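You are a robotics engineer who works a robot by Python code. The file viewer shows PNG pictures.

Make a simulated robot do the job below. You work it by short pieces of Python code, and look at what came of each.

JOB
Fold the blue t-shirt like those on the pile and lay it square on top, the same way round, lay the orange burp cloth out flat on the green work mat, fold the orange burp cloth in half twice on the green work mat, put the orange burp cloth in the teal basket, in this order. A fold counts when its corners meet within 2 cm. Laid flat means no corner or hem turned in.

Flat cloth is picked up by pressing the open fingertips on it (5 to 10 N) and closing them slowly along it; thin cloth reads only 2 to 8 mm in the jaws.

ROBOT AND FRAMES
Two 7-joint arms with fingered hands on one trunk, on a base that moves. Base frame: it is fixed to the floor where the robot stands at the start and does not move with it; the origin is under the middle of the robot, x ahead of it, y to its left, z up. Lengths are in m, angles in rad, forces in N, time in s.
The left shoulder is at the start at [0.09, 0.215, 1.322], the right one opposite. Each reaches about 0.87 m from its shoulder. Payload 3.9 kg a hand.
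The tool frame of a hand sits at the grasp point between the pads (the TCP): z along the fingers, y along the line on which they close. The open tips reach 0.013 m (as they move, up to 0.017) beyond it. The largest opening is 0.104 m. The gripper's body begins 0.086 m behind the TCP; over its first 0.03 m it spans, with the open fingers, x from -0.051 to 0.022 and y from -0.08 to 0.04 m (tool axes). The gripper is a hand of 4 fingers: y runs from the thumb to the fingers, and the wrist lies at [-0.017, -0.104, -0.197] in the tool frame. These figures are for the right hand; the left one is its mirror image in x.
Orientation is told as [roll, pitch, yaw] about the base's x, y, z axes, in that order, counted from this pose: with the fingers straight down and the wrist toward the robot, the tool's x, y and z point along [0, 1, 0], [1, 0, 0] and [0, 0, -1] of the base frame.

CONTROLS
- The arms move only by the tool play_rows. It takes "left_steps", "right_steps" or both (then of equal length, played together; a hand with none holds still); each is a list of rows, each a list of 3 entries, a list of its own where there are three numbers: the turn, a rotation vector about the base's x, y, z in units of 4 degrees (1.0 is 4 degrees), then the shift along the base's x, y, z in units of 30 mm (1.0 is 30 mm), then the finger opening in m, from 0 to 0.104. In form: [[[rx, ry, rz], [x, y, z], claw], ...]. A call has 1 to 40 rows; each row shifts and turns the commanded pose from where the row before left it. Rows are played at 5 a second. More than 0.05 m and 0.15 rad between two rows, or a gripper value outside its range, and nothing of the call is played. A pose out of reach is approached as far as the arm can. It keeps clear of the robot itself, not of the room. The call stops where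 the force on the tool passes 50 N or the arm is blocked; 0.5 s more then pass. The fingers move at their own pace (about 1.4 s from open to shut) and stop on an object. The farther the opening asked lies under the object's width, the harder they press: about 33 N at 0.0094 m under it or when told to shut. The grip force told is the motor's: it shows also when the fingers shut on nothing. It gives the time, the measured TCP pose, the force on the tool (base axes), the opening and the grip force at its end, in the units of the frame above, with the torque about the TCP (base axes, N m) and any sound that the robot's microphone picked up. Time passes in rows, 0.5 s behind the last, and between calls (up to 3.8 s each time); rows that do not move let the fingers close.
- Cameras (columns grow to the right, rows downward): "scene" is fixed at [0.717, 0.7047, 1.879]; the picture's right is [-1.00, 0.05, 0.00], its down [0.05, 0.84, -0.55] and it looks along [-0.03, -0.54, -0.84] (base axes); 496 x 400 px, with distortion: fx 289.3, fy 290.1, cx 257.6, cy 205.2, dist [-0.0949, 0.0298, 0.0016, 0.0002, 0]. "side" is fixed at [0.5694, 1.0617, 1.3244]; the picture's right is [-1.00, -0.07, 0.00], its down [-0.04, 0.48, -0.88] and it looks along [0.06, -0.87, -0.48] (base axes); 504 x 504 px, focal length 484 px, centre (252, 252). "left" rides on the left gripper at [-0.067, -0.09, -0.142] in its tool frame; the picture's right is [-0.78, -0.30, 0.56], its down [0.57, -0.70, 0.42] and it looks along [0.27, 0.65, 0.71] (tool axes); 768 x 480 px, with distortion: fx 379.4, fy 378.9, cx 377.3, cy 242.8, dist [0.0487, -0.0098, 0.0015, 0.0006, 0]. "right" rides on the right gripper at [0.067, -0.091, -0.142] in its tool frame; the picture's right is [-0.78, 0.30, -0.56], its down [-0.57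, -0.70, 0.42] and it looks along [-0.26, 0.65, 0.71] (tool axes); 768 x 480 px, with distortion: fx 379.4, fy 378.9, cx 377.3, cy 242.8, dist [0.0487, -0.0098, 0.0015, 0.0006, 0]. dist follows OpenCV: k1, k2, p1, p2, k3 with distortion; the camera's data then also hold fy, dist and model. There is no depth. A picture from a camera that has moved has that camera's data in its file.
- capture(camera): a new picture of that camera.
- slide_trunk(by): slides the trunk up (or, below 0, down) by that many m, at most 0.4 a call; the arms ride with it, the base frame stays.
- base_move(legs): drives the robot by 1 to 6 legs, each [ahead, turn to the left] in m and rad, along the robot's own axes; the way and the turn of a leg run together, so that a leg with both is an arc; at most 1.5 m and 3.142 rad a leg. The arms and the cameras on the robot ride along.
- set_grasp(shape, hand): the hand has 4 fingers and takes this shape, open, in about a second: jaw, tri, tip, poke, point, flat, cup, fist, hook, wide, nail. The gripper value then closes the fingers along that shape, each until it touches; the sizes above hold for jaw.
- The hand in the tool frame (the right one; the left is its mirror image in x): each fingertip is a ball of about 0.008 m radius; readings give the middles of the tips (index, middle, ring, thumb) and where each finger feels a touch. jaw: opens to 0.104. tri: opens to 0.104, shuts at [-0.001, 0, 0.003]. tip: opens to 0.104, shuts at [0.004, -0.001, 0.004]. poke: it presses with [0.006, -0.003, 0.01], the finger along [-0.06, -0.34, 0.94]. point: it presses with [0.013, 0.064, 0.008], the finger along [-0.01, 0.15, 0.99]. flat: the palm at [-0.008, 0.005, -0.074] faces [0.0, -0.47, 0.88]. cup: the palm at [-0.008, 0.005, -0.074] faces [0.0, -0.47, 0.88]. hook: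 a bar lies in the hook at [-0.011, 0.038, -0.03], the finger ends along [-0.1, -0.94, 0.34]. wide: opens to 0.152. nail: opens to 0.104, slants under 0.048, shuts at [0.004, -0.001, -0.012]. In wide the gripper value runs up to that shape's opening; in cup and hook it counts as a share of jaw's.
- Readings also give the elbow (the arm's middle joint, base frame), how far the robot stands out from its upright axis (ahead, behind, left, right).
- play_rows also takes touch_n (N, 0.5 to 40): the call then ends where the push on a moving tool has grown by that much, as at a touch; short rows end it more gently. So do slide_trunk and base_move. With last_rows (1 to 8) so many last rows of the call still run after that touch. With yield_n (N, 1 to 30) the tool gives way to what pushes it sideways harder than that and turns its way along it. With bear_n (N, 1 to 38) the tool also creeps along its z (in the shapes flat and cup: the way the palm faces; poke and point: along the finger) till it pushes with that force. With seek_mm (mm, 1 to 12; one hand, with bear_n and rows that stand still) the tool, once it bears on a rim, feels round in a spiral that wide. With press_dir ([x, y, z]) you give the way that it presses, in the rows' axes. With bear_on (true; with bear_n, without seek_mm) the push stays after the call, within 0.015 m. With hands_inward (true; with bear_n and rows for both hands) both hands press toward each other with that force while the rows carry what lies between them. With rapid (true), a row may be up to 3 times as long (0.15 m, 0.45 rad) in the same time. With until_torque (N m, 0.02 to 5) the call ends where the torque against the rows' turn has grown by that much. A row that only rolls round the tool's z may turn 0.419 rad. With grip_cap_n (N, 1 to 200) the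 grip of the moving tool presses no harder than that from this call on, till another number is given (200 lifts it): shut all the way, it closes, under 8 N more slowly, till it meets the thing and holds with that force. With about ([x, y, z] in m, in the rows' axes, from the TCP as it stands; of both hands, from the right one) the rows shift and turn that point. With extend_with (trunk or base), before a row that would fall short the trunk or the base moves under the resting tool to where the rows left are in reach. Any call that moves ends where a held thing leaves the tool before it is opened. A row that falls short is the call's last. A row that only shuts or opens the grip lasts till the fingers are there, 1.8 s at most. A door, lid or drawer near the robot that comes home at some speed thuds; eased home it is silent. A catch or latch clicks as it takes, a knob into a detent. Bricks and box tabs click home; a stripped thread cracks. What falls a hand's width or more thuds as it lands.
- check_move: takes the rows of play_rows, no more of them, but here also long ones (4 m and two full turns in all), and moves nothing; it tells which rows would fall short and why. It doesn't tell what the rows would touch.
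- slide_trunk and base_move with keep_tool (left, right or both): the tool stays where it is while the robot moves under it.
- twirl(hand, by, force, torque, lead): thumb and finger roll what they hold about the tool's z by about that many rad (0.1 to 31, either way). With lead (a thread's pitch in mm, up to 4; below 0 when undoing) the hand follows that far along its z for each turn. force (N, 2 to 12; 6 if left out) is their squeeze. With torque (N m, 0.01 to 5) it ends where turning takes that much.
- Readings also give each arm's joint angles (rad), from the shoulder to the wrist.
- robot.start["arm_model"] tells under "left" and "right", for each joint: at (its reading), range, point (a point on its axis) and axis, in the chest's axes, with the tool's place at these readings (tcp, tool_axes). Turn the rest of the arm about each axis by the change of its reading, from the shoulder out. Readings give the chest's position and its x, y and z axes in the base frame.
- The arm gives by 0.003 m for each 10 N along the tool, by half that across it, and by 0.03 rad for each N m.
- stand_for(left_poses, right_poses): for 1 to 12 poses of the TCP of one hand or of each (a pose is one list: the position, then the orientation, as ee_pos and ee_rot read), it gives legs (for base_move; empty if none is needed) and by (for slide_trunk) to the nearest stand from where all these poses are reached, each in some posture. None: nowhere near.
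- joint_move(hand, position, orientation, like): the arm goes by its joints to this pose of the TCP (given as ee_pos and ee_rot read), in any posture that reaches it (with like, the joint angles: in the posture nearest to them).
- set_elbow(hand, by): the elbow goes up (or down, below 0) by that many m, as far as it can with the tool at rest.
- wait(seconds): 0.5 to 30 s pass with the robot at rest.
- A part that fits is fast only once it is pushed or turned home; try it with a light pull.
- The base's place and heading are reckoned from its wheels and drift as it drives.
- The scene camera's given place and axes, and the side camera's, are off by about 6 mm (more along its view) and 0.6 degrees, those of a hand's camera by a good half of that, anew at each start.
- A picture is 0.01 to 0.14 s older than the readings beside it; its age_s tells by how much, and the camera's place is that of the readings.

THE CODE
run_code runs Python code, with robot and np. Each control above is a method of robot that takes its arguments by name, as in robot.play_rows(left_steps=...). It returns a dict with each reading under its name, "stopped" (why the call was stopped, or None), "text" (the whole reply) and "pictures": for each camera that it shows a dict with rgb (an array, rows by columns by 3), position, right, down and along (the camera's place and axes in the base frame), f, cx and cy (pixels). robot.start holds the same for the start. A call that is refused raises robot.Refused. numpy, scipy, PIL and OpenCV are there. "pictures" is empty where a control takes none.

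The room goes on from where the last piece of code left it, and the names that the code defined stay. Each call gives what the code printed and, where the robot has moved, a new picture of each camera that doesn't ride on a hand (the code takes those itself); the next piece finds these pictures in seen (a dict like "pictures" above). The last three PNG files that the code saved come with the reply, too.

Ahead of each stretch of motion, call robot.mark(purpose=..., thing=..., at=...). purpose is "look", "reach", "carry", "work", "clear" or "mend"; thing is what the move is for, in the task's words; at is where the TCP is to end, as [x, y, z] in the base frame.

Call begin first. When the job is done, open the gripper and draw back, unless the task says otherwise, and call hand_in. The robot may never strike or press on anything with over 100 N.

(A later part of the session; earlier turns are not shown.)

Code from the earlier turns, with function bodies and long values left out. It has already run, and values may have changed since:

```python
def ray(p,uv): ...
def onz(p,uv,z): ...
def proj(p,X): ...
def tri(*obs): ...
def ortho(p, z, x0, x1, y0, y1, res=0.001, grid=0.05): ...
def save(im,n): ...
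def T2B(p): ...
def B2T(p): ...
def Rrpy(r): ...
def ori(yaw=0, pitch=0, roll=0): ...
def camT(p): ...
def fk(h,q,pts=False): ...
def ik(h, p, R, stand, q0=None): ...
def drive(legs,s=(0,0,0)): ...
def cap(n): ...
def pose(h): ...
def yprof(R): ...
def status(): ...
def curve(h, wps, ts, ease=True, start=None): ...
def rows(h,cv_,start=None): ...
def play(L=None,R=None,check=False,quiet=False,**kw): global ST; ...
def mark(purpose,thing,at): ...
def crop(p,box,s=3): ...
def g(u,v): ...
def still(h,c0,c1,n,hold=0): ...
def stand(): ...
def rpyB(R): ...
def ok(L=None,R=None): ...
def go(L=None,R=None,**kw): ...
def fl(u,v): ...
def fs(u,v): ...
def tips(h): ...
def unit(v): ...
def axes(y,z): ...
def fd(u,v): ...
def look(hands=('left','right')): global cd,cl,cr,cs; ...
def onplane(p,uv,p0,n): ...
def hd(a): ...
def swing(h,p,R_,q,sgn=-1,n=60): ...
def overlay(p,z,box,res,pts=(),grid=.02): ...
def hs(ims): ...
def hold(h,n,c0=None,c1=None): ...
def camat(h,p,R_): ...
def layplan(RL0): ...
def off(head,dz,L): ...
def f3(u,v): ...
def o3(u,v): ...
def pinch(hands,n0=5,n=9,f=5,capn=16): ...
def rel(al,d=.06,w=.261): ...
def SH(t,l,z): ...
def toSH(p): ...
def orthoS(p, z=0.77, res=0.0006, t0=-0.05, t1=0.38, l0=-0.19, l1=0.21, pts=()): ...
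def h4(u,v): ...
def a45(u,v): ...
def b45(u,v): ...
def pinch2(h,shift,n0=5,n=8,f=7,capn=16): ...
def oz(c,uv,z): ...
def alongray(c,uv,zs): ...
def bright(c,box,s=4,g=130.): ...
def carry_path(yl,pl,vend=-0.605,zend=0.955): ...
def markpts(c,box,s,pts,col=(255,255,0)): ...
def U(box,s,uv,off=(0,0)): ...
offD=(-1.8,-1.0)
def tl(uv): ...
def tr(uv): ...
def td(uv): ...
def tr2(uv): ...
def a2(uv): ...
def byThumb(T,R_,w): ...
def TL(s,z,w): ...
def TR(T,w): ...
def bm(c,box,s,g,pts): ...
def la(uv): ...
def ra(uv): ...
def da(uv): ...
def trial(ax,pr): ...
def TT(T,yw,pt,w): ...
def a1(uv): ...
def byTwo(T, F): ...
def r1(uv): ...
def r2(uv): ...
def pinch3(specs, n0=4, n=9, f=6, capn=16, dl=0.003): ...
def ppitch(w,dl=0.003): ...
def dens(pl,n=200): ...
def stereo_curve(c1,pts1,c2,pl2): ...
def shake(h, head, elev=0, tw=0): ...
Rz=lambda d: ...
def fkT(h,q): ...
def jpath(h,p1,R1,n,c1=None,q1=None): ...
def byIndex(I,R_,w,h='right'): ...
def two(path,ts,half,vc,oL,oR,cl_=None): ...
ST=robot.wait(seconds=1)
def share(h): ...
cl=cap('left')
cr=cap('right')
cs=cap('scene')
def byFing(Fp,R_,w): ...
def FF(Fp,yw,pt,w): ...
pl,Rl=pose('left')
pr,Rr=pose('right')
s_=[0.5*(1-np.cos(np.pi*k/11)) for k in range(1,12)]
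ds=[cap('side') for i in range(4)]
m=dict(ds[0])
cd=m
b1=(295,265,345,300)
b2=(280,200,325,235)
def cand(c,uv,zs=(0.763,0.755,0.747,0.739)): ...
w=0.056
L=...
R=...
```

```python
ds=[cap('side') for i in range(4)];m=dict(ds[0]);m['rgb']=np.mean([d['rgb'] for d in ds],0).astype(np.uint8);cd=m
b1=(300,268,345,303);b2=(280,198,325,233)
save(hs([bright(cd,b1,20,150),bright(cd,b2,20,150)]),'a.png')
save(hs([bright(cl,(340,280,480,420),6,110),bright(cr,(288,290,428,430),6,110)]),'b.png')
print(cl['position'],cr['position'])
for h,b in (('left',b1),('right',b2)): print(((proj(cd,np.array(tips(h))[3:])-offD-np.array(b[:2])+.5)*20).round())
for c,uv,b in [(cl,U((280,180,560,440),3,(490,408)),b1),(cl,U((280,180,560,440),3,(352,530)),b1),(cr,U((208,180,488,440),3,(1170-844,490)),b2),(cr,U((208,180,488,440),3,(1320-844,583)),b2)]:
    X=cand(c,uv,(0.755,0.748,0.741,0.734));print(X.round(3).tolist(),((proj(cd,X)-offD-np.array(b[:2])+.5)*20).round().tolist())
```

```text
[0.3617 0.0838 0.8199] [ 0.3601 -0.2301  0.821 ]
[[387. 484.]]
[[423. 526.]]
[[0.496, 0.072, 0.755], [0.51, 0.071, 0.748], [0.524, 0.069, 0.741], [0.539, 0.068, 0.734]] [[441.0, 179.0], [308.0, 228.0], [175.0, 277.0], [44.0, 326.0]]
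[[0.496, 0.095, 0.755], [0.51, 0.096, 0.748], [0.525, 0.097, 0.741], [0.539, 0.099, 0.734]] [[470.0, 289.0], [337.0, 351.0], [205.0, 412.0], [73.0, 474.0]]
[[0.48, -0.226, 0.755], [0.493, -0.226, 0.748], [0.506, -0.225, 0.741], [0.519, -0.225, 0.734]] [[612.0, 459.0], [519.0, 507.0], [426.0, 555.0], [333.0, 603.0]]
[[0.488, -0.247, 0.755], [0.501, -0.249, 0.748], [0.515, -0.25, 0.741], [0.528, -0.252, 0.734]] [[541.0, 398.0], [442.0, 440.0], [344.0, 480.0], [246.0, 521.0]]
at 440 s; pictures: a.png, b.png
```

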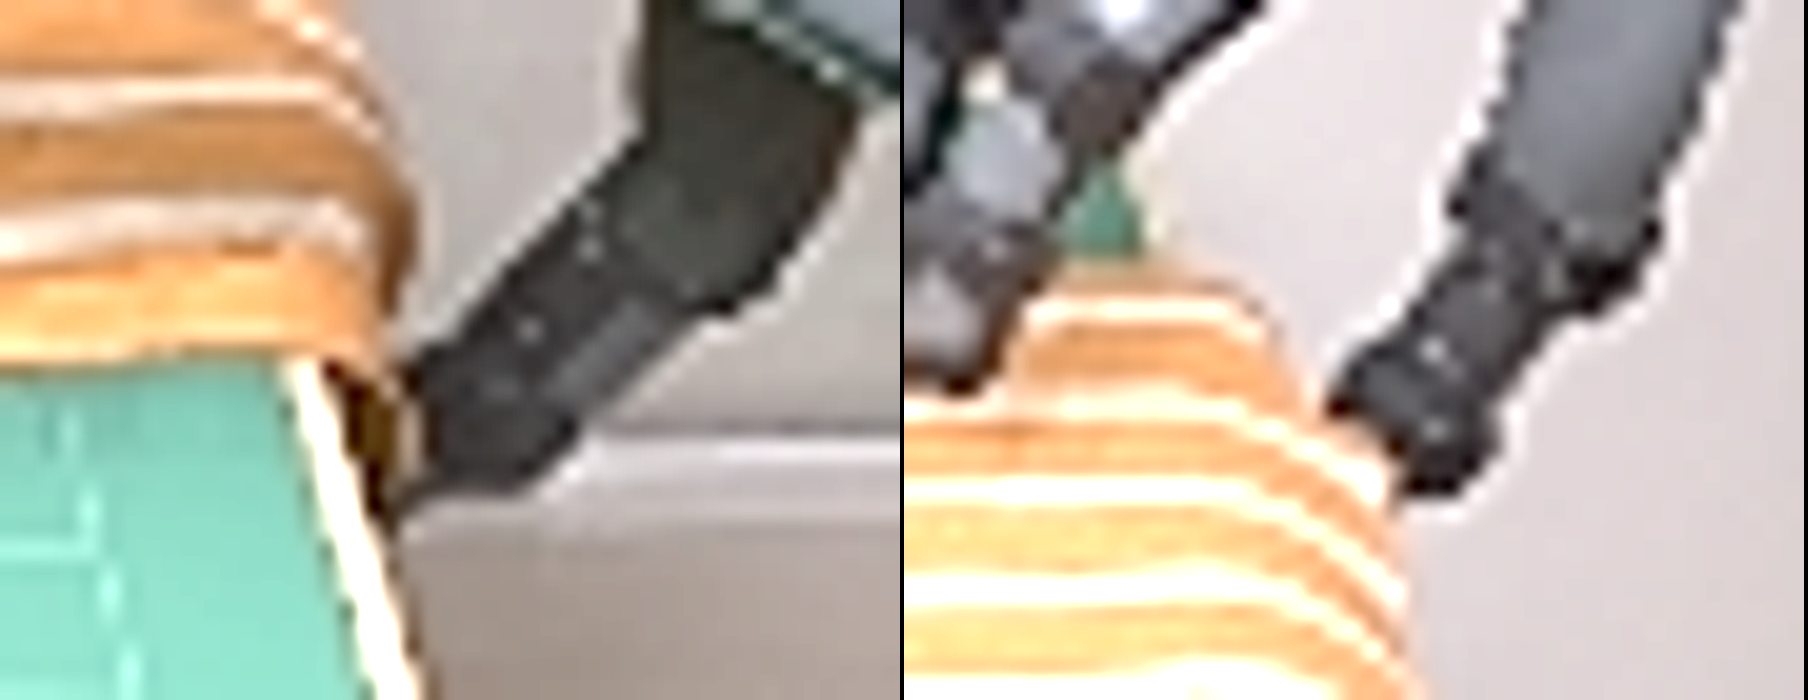

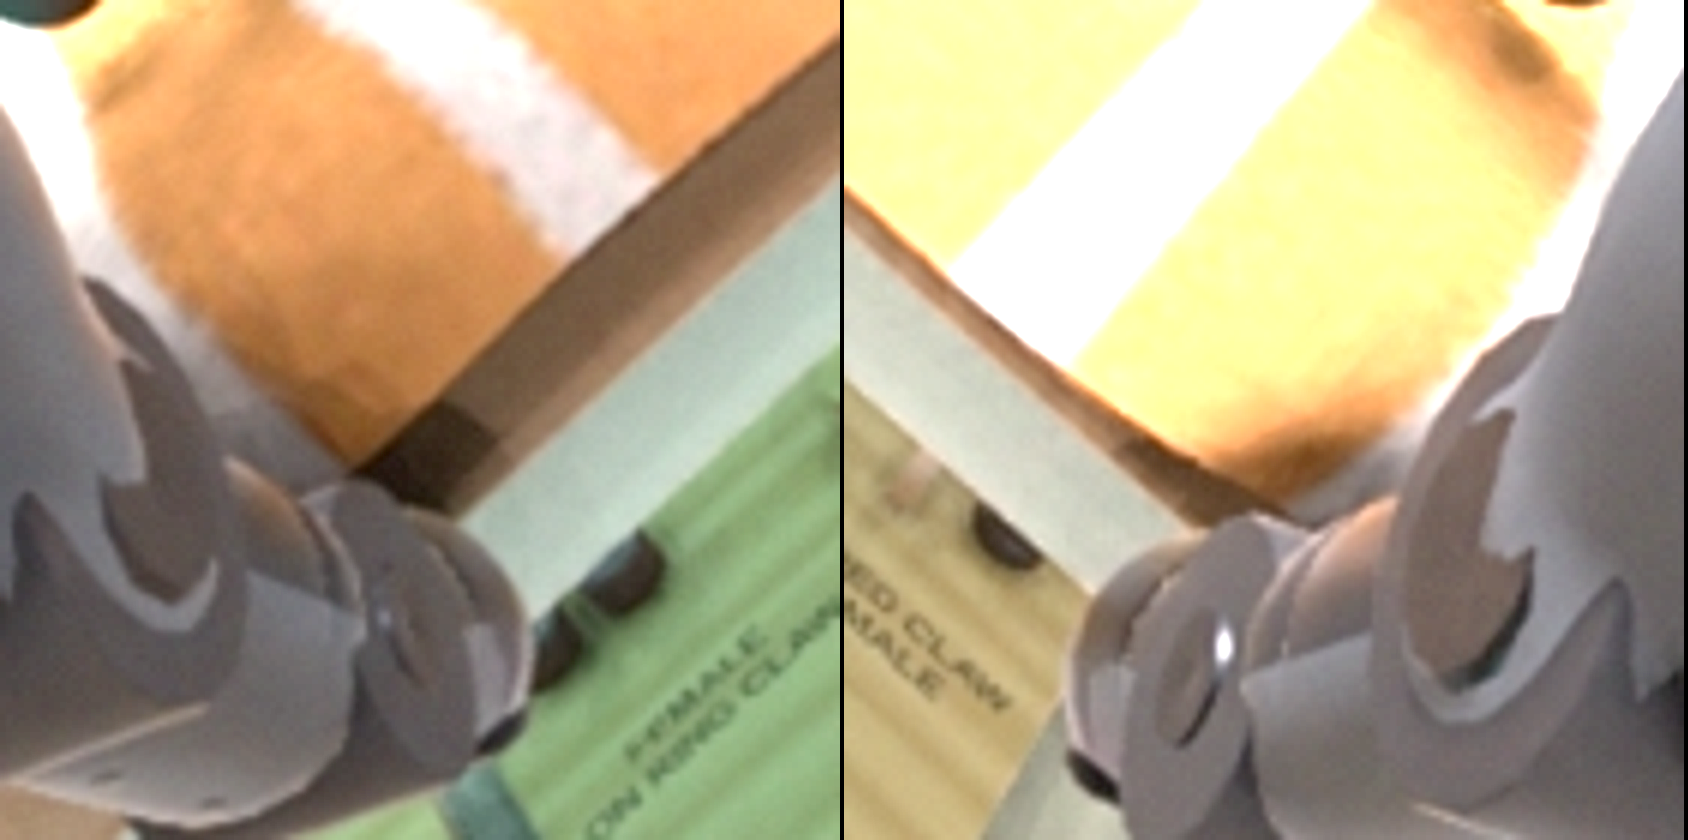

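```python
def TF(T,Fu,Fz,yw):
    # thumb tip at T, fingertips at (Fu,Fz), closing plane at this yaw
    dx=(Fu-T[0])/np.cos(np.radians(yw));dz=Fz-T[2];d=np.hypot(dx,dz)
    pt=np.degrees(np.arctan2(dz,dx)+0.0015/d);R_=ori(yw,pt);w=max(d-0.016,0)
    return (byThumb(T,R_,w),R_,w)
def scoop1(yw=20):
    L=curve('left',[TF([0.501,0.103,0.728],0.545,0.778,-yw),TF([0.503,0.103,0.728],0.531,0.7725,-yw)],[4,8])
    R=curve('right',[TF([0.499,-0.249,0.728],0.542,0.778,yw),TF([0.501,-0.249,0.728],0.528,0.7725,yw)],[4,8])
    return L,R
L,R=scoop1();print([ (round(x[2],3)) for x in L]);play(L,R,check=True)
print(ik('left',L[-1][0],L[-1][1],stand(),np.array(ST['left_joint angles'])),ik('right',R[-1][0],R[-1][1],stand(),np.array(ST['right_joint angles'])))
```

```text
[np.float64(0.055), np.float64(0.054), np.float64(0.053), np.float64(0.053), np.float64(0.049), np.float64(0.045), np.float64(0.041), np.float64(0.038)]
left_steps 8 max step 0.003988077426111183 max turn 0.06998727906283549
right_steps 8 max step 0.003970418079513697 max turn 0.07560027736529581
every row is in reach
left fingertips at the last pose, as now bent (base frame): [[0.522, 0.14, 0.78], [0.527, 0.16, 0.78], [0.529, 0.182, 0.782], [0.485, 0.159, 0.718]]
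right fingertips at the last pose, as now bent (base frame): [[0.551, -0.169, 0.779], [0.56, -0.188, 0.779], [0.567, -0.209, 0.781], [0.521, -0.195, 0.717]]
(np.float64(0.0), array([-0.28,  1.21, -1.1 ,  1.56, -2.09, -1.33,  2.95])) (np.float64(0.0), array([-0.35,  0.76, -0.98,  1.64, -2.31, -1.01,  2.64]))
at 440 s; pictures: scene, side
```

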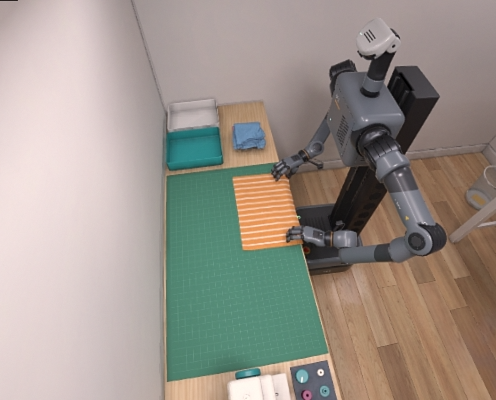

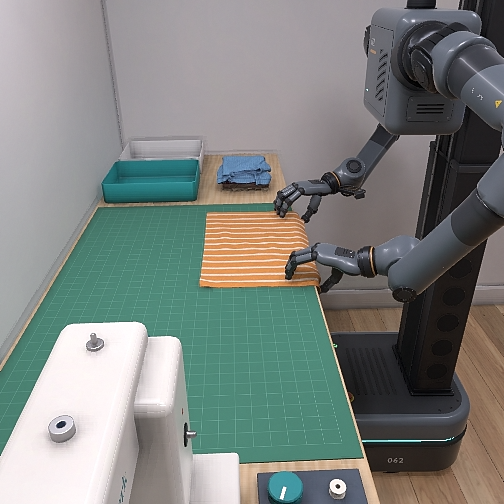

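```python
go(L,R)
print(tips('left'),tips('right'))
look()
ds=[cap('side') for i in range(3)];m=dict(ds[0]);m['rgb']=np.mean([d['rgb'] for d in ds],0).astype(np.uint8);cd=m
b1=(295,263,345,308);b2=(280,193,330,238)
save(hs([bright(cd,b1,17,170),bright(cd,b2,17,170)]),'a.png')
save(hs([bright(cl,(300,220,500,440),4,170),bright(cr,(268,220,468,440),4,170)]),'b.png')
```

```text
t 442.5 stopped None
left [0.5146 0.1005 0.7531] ypr [-19.8  57.6  -0.5] F [ 0.1 -0.3  0.9] w 0.0371 gf 0.0 elb [0.23 0.31 1.08] q [-0.417, 1.166, -0.89, 1.567, -2.206, -1.244, 3.014]
right [ 0.5128 -0.2425  0.75  ] ypr [19.9 58.3 -0.2] F [-0.5 -0.2  1.2] w 0.0372 gf 0.0 elb [ 0.19 -0.57  0.99] q [-0.353, 0.756, -0.988, 1.639, -2.297, -1.005, 2.635]
['left_touch: [-, -, -, [0.0026, -0.0201, 0.0065]]']
[[0.5275 0.086  0.7727]
 [0.5353 0.105  0.7741]
 [0.5389 0.1252 0.7747]
 [0.5035 0.1042 0.7298]] [[ 0.5258 -0.2282  0.7697]
 [ 0.5334 -0.247   0.7709]
 [ 0.5362 -0.2683  0.7725]
 [ 0.5019 -0.2465  0.7276]]
at 443 s; pictures: scene, side, a.png, b.png
```

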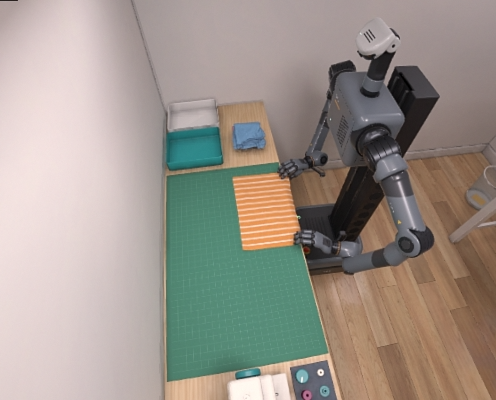

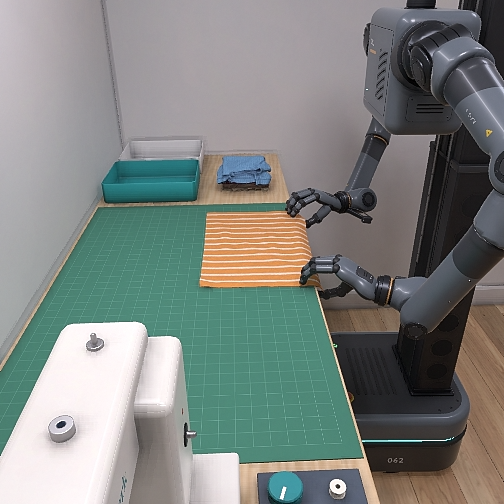

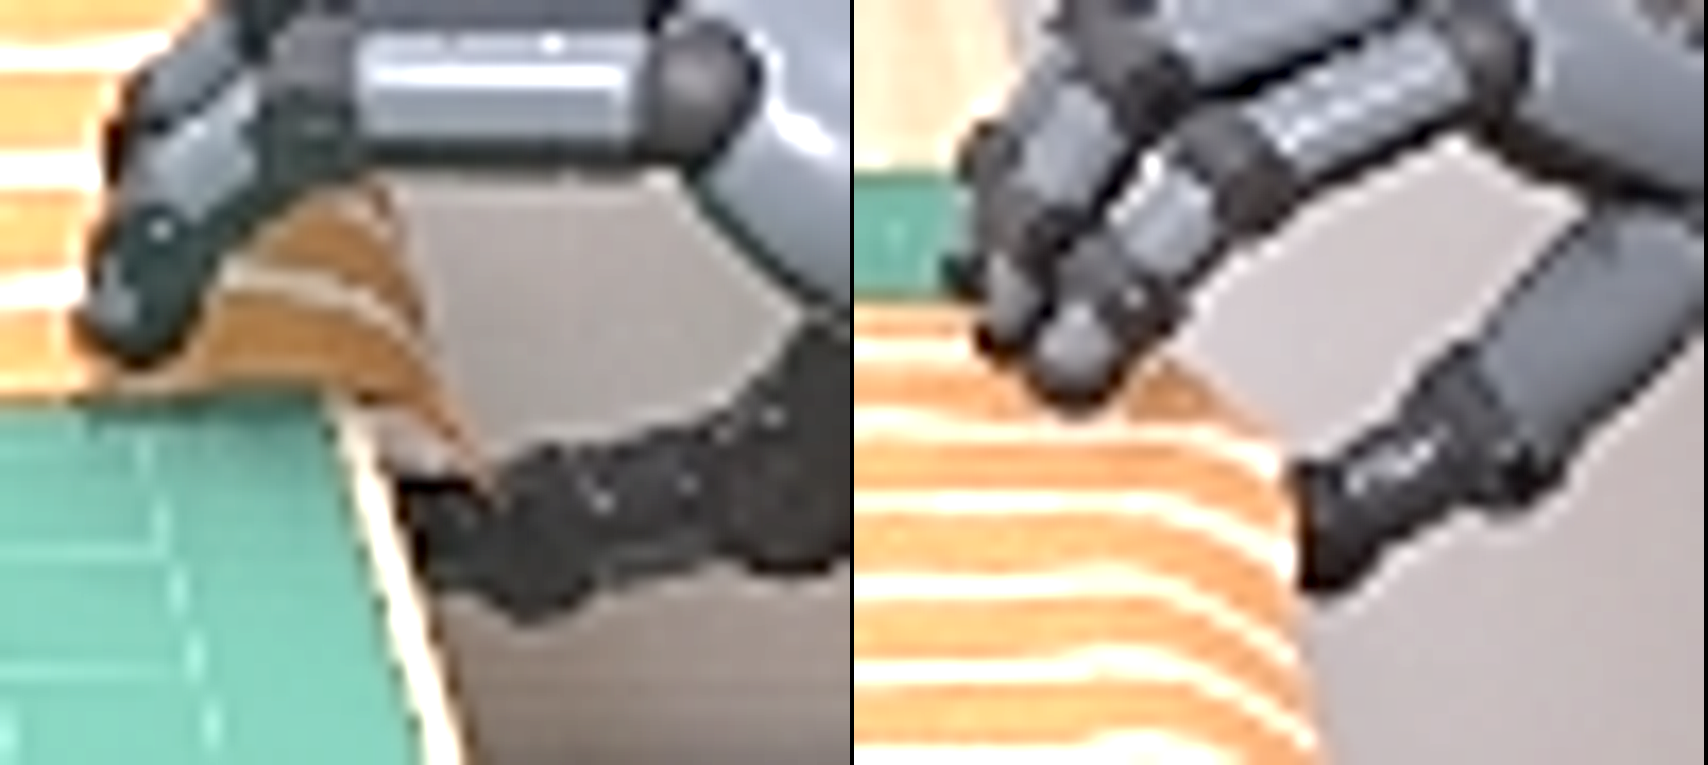

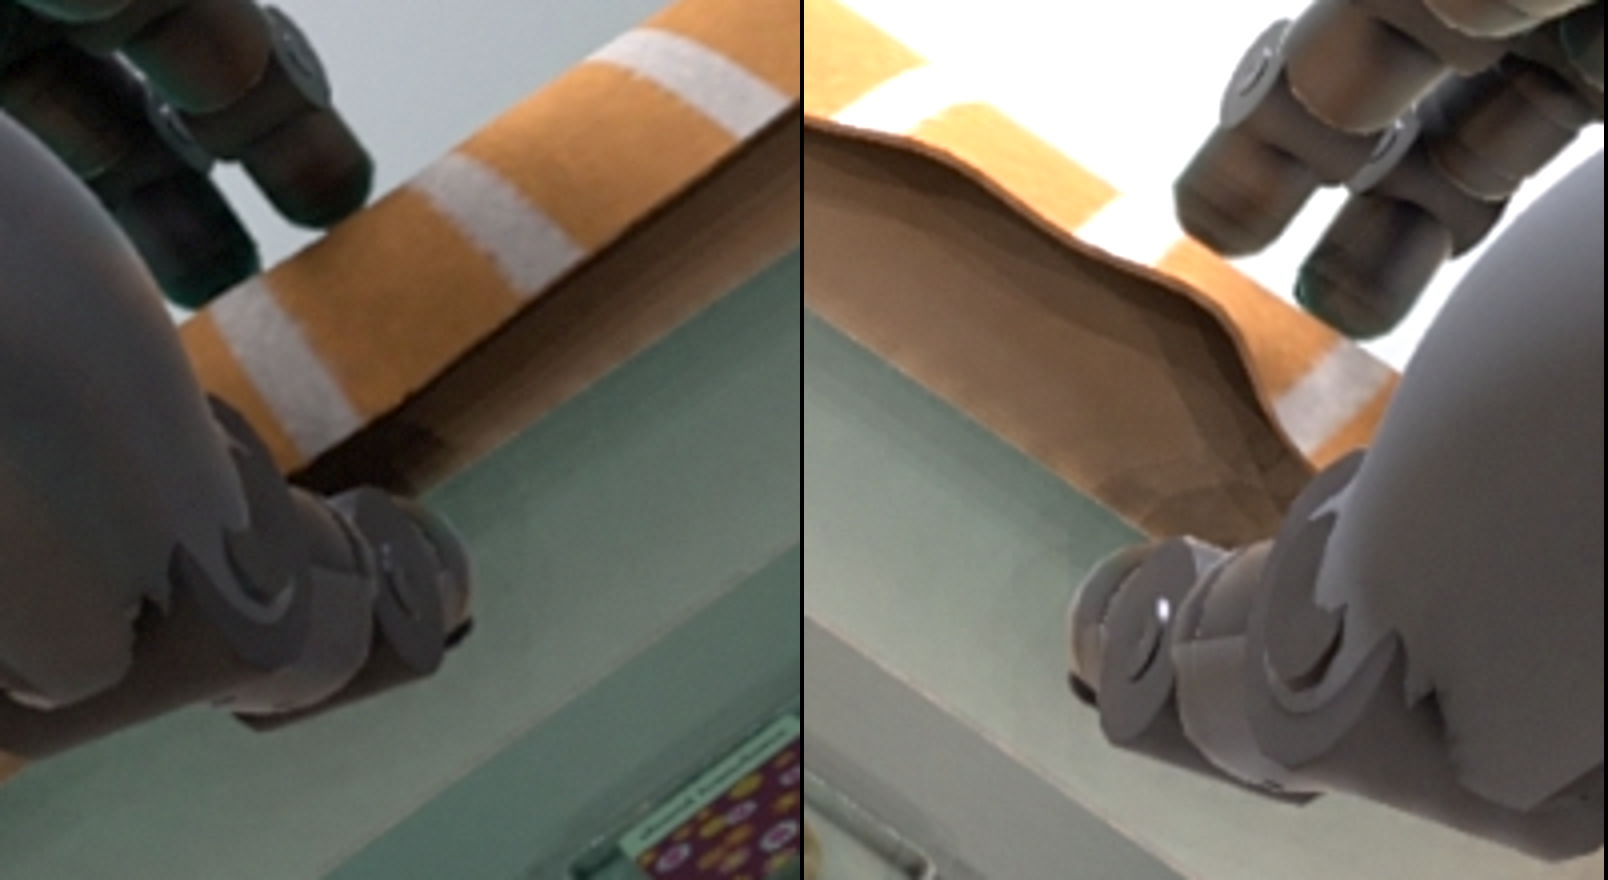

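```python
def scoop2(vl,vr,yw=20,ul=0.0,ur=-0.003,dz=0):
    out=[]
    for h,v,y_,du in (('left',vl,-yw,ul),('right',vr,yw,ur)):
        a=TF([0.502+du,v,0.744],0.527+du,0.7722+dz,y_);b=TF([0.504+du,v,0.755],0.520+du,0.773+dz,y_)
        Rf=ori(y_,50);c=(byThumb([0.508+du,v,0.762],Rf,0),Rf,0)
        out.append(curve(h,[a,b,c,c],[4,7,10,12]))
    return out
L,R=scoop2(0.103,-0.247)
mark('work','orange burp cloth',[0.512,-0.075,0.768])
go(L,R,grip_cap_n=18)
print(ST['left_fingertips'],ST['right_fingertips'])
look()
save(hs([bright(cd,b1,17,170),bright(cd,b2,17,170)]),'a.png')
save(hs([bright(cl,(300,220,500,440),4,170),bright(cr,(268,220,468,440),4,170)]),'b.png')
```

```text
t 446.6 stopped None
left [0.5095 0.1007 0.7662] ypr [-19.8  49.6   0. ] F [-4.   0.4 -0.9] w 0.0069 gf 5.0 elb [0.23 0.33 1.12] q [-0.48, 1.302, -0.869, 1.744, -2.093, -1.114, 2.934]
right [ 0.5075 -0.2468  0.7716] ypr [20.4 50.5 -0.6] F [-0.3  0.6  4.4] w 0.0 gf 18.0 elb [ 0.17 -0.58  1.01] q [-0.443, 0.841, -0.932, 1.84, -2.171, -0.824, 2.499]
['left_touch: [-, -, -, [0.0057, -0.0121, 0.0118]]']
[[-0.0083, 0.009, 0.0031], [0.0114, 0.0109, 0.0032], [0.0298, 0.0073, 0.0009], [-0.0012, -0.0118, 0.0026]] [[0.007, 0.0034, 0.0045], [-0.0108, 0.007, 0.0054], [-0.0294, -0.0006, -0.0008], [-0.0012, -0.0088, 0.0039]]
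at 447 s; pictures: scene, side, a.png, b.png
```

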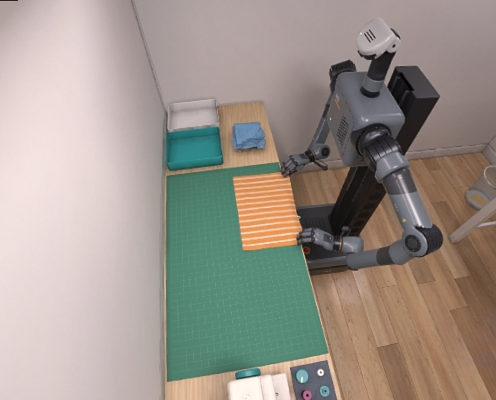

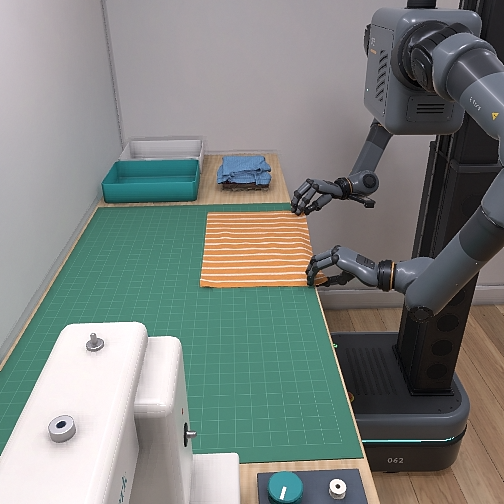

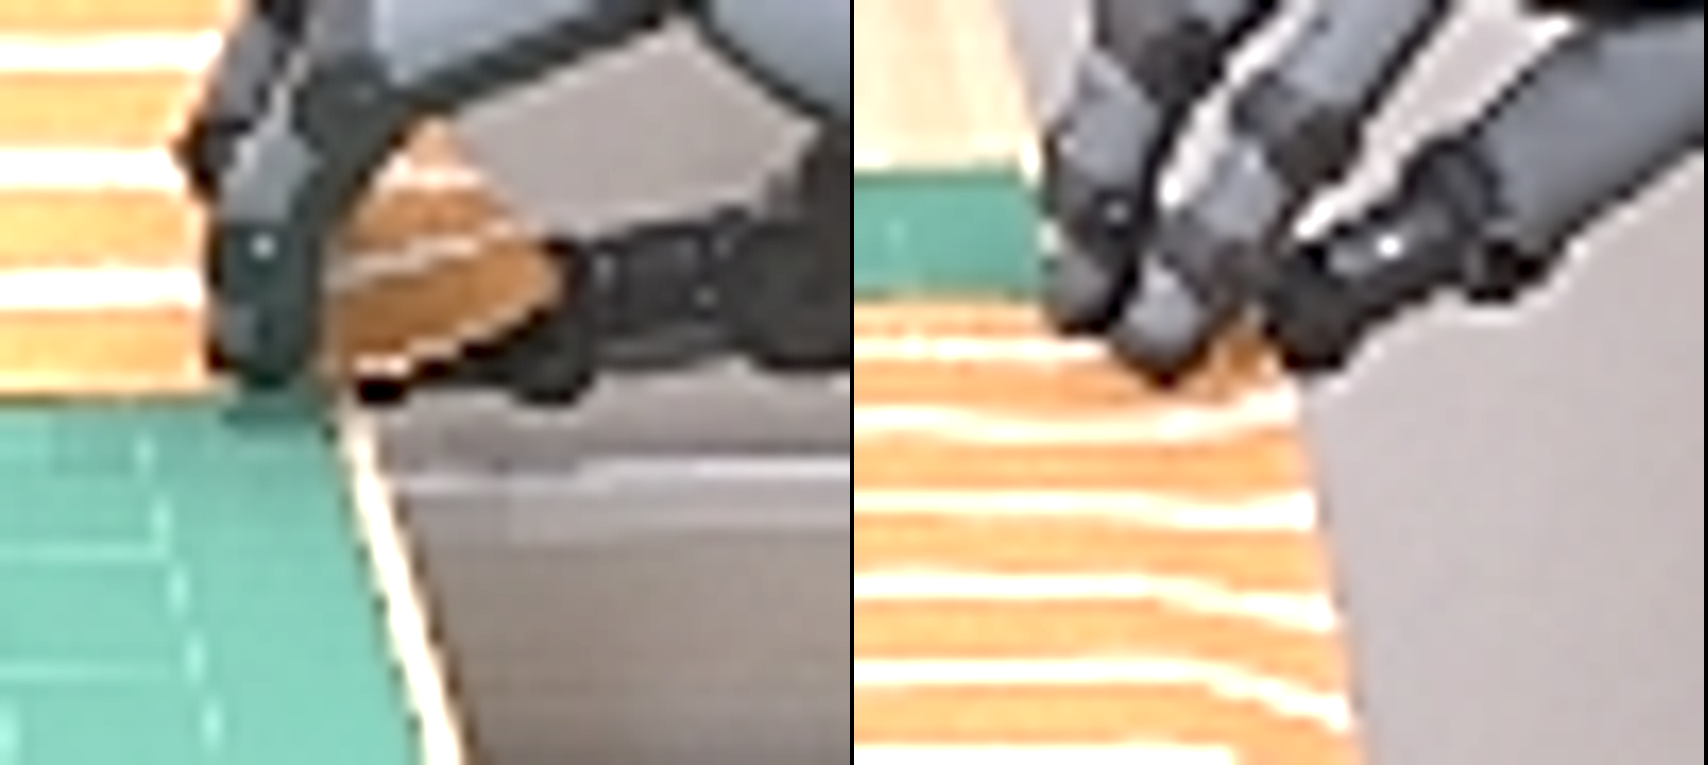

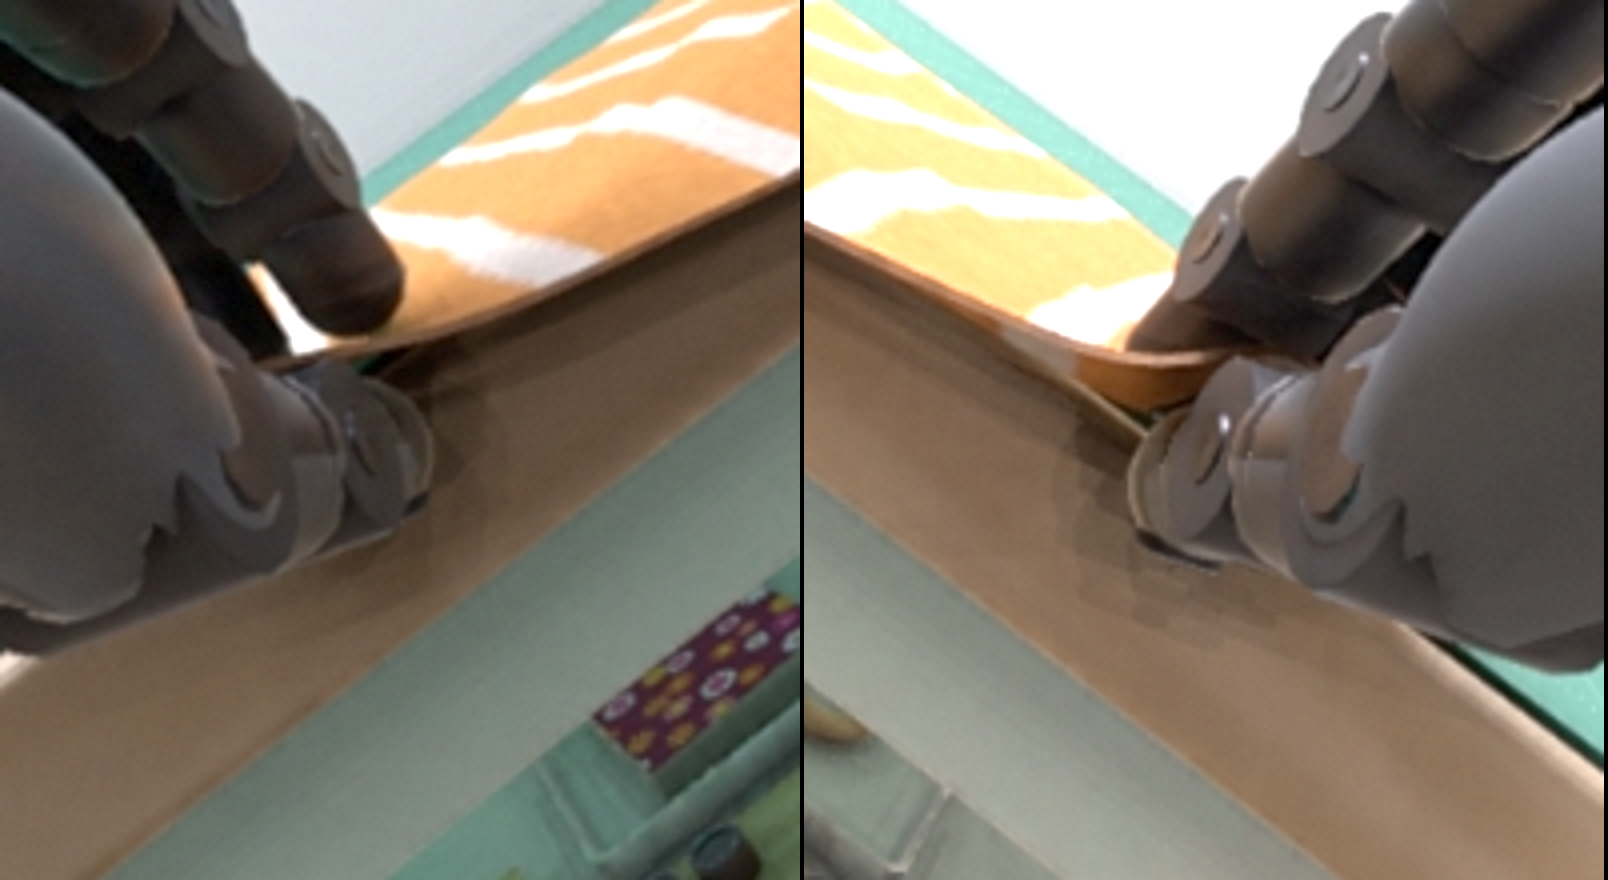

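```python
pl,Rl=pose('left');pr,Rr=pose('right')
L=curve('left',[(pl+[-0.002,0,0.004],Rl,0),(pl+[-0.001,0,0.008],Rl,0),([0.515,0.1007,0.786],ori(-20,44),0)],[2,5,8])
R=curve('right',[(pr+[0,0,0.002],Rr,0),(pr+[0,0,0.004],Rr,0),([0.513,-0.2468,0.786],ori(20,44),0)],[2,5,8])
go(L,R)
print(ST['left_fingertips'],ST['right_fingertips'])
look()
save(hs([bright(cd,(290,250,340,295),17,170),bright(cd,(280,185,330,230),17,170)]),'a.png')
save(hs([bright(cl,(300,220,500,440),4,170),bright(cr,(268,220,468,440),4,170)]),'b.png')
save(hs([overlay(cs,0.765,(0.46,0.84,-0.32,0.16),0.0006,grid=.05),overlay(cd,0.765,(0.46,0.84,-0.32,0.16),0.0006,grid=.05)]),'c.png')
```

```text
t 448.7 stopped None
left [0.5177 0.1026 0.787 ] ypr [-20.2  44.2   0.1] F [1.  0.6 0.2] w 0.0066 gf 8.1 elb [0.24 0.33 1.15] q [-0.511, 1.433, -0.833, 1.887, -1.979, -1.012, 2.882]
right [ 0.5127 -0.2473  0.7846] ypr [19.9 43.9  0.6] F [ 0.9  0.9 -0.1] w 0.0 gf 17.9 elb [ 0.16 -0.59  1.02] q [-0.497, 0.871, -0.876, 1.967, -2.028, -0.663, 2.365]
[[-0.0083, 0.009, 0.0031], [0.0109, 0.0093, 0.0029], [0.0307, 0.0063, 0.0004], [0.0003, -0.0044, 0.001]] [[0.0068, 0.0043, 0.0042], [-0.011, 0.0047, 0.0063], [-0.0294, -0.0006, -0.0008], [-0.0016, -0.0073, 0.0033]]
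at 449 s; pictures: scene, side, a.png, b.png, c.png
```

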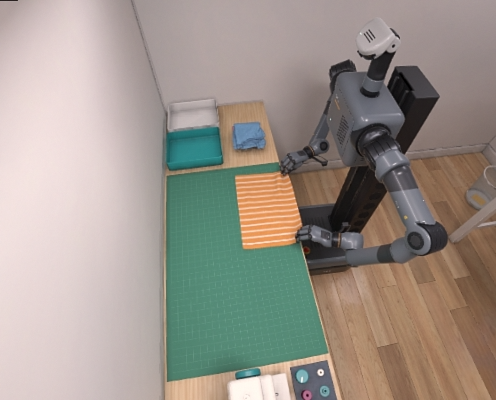

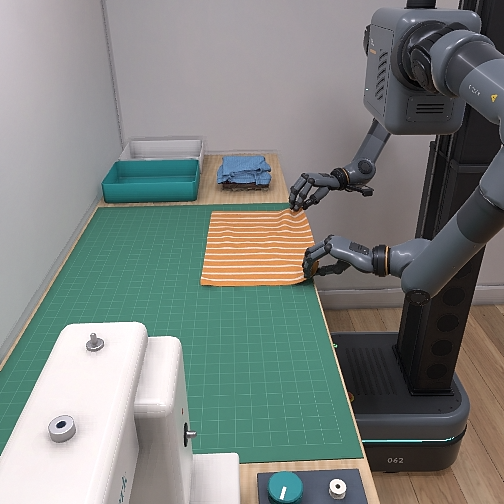

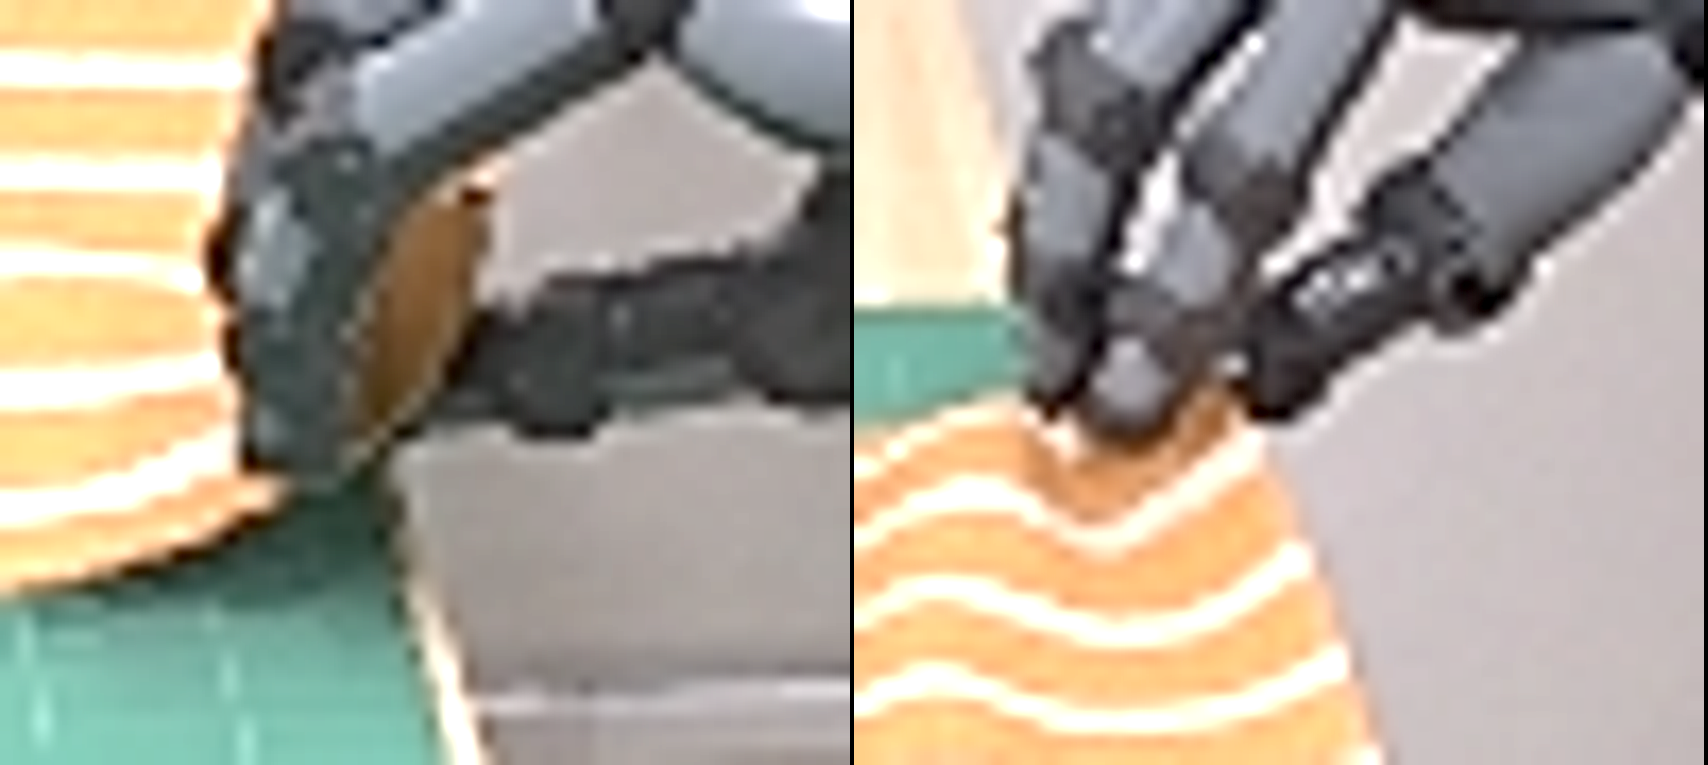

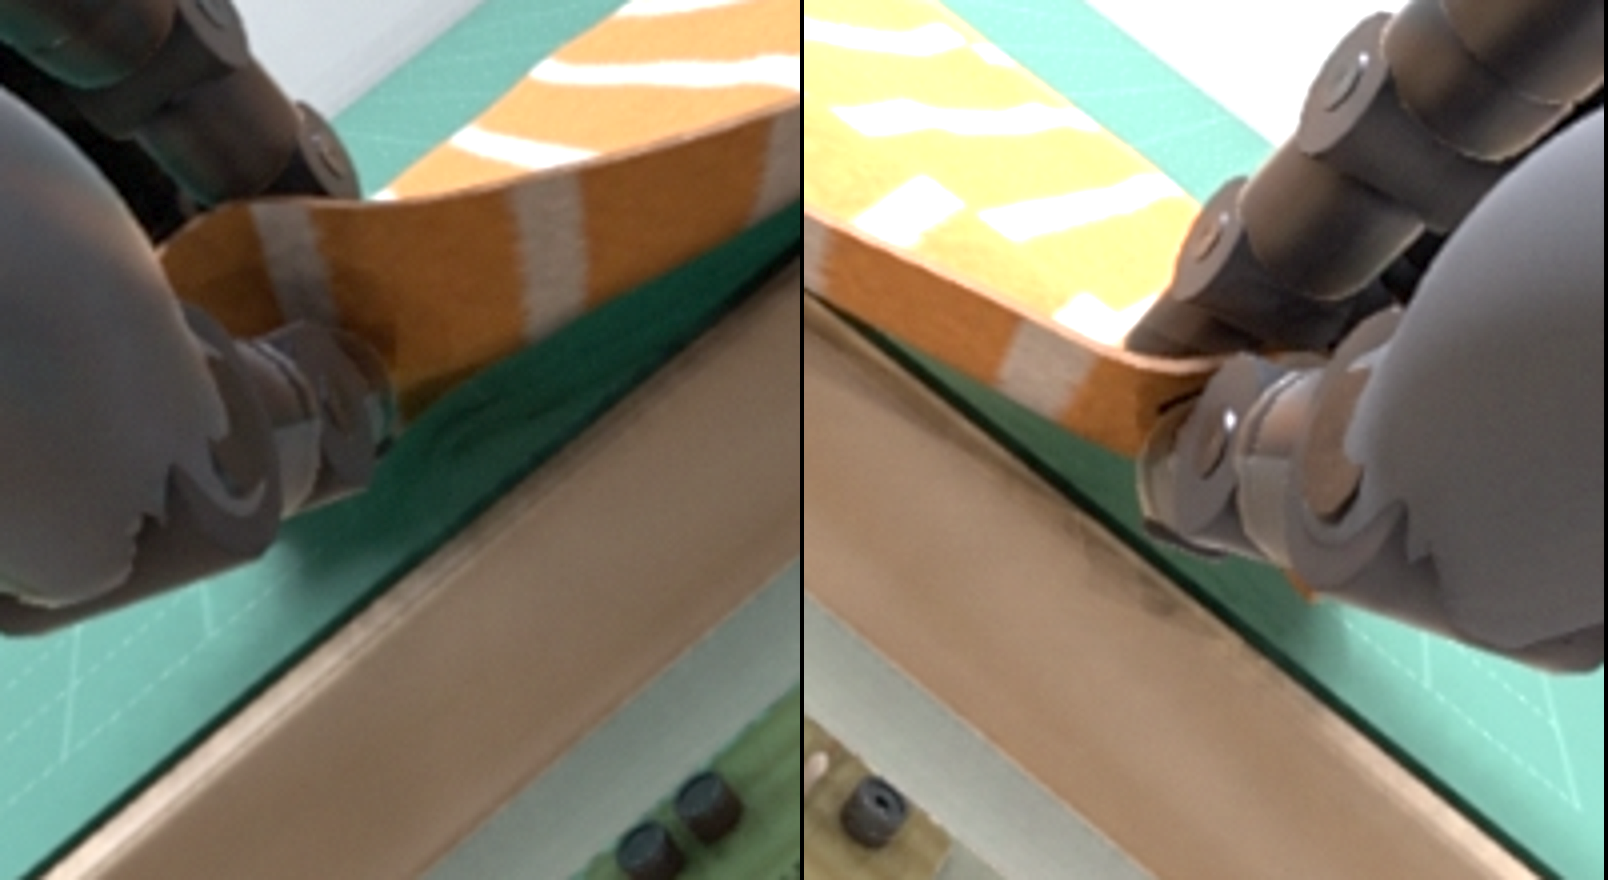

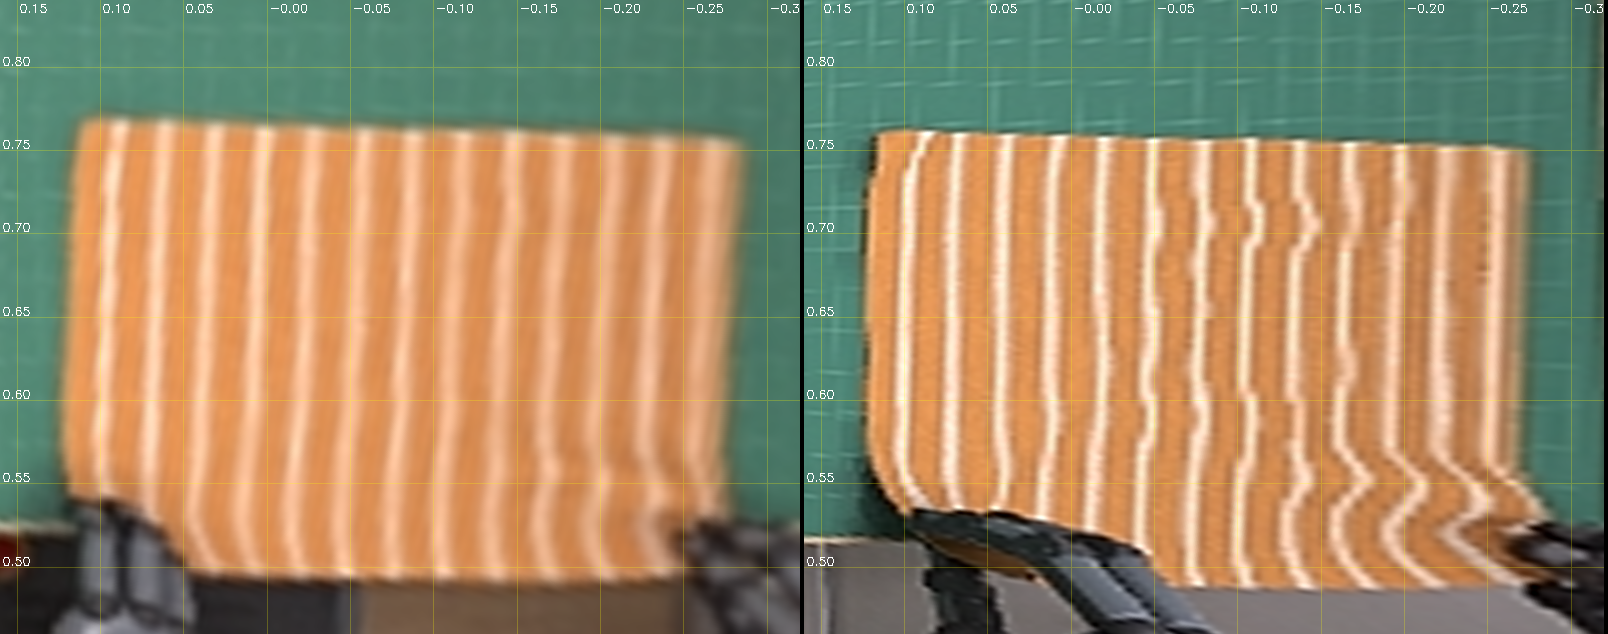

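```python
mark('work','orange burp cloth',[0.733,-0.08,0.785])
pts=[(0.535,0.828,36,20),(0.58,0.86,24,16),(0.635,0.866,8,12),(0.69,0.84,-10,8),(0.715,0.805,-20,5)]
vl=np.linspace(0.102,0.096,5);vr=np.linspace(-0.248,-0.255,5)
L=curve('left',[([u,v,z],ori(-yw,pt),0) for (u,z,pt,yw),v in zip(pts,vl)],[4,8,12,16,20])
R=curve('right',[([u-0.002,v,z],ori(yw,pt),0) for (u,z,pt,yw),v in zip(pts,vr)],[4,8,12,16,20])
go(L,R)
look()
save(hs([cl['rgb'],cr['rgb']]),'a.png');save(crop(cd,(185,180,305,300),8),'b.png')
save(hs([overlay(cl,0.765,(0.60,0.82,-0.06,0.16),0.0003,grid=.02),overlay(cr,0.765,(0.60,0.82,-0.32,-0.10),0.0003,grid=.02)]),'c.png')
```

```text
t 453.6 stopped None
left [0.7154 0.0954 0.8062] ypr [ -4.9 -19.4   0.1] F [-0.2 -0.1  0.3] w 0.0008 gf 8.1 elb [0.41 0.31 1.13] q [0.487, 1.293, -0.976, 2.039, 0.878, -1.042, 0.911]
right [ 0.713  -0.2544  0.8038] ypr [  4.8 -20.1  -0.3] F [0.2 1.3 0.7] w 0.0 gf 18.2 elb [ 0.4  -0.45  0.94] q [0.304, 0.288, -0.648, 1.819, 0.237, -1.627, 0.661]
at 454 s; pictures: scene, side, a.png, b.png, c.png
```

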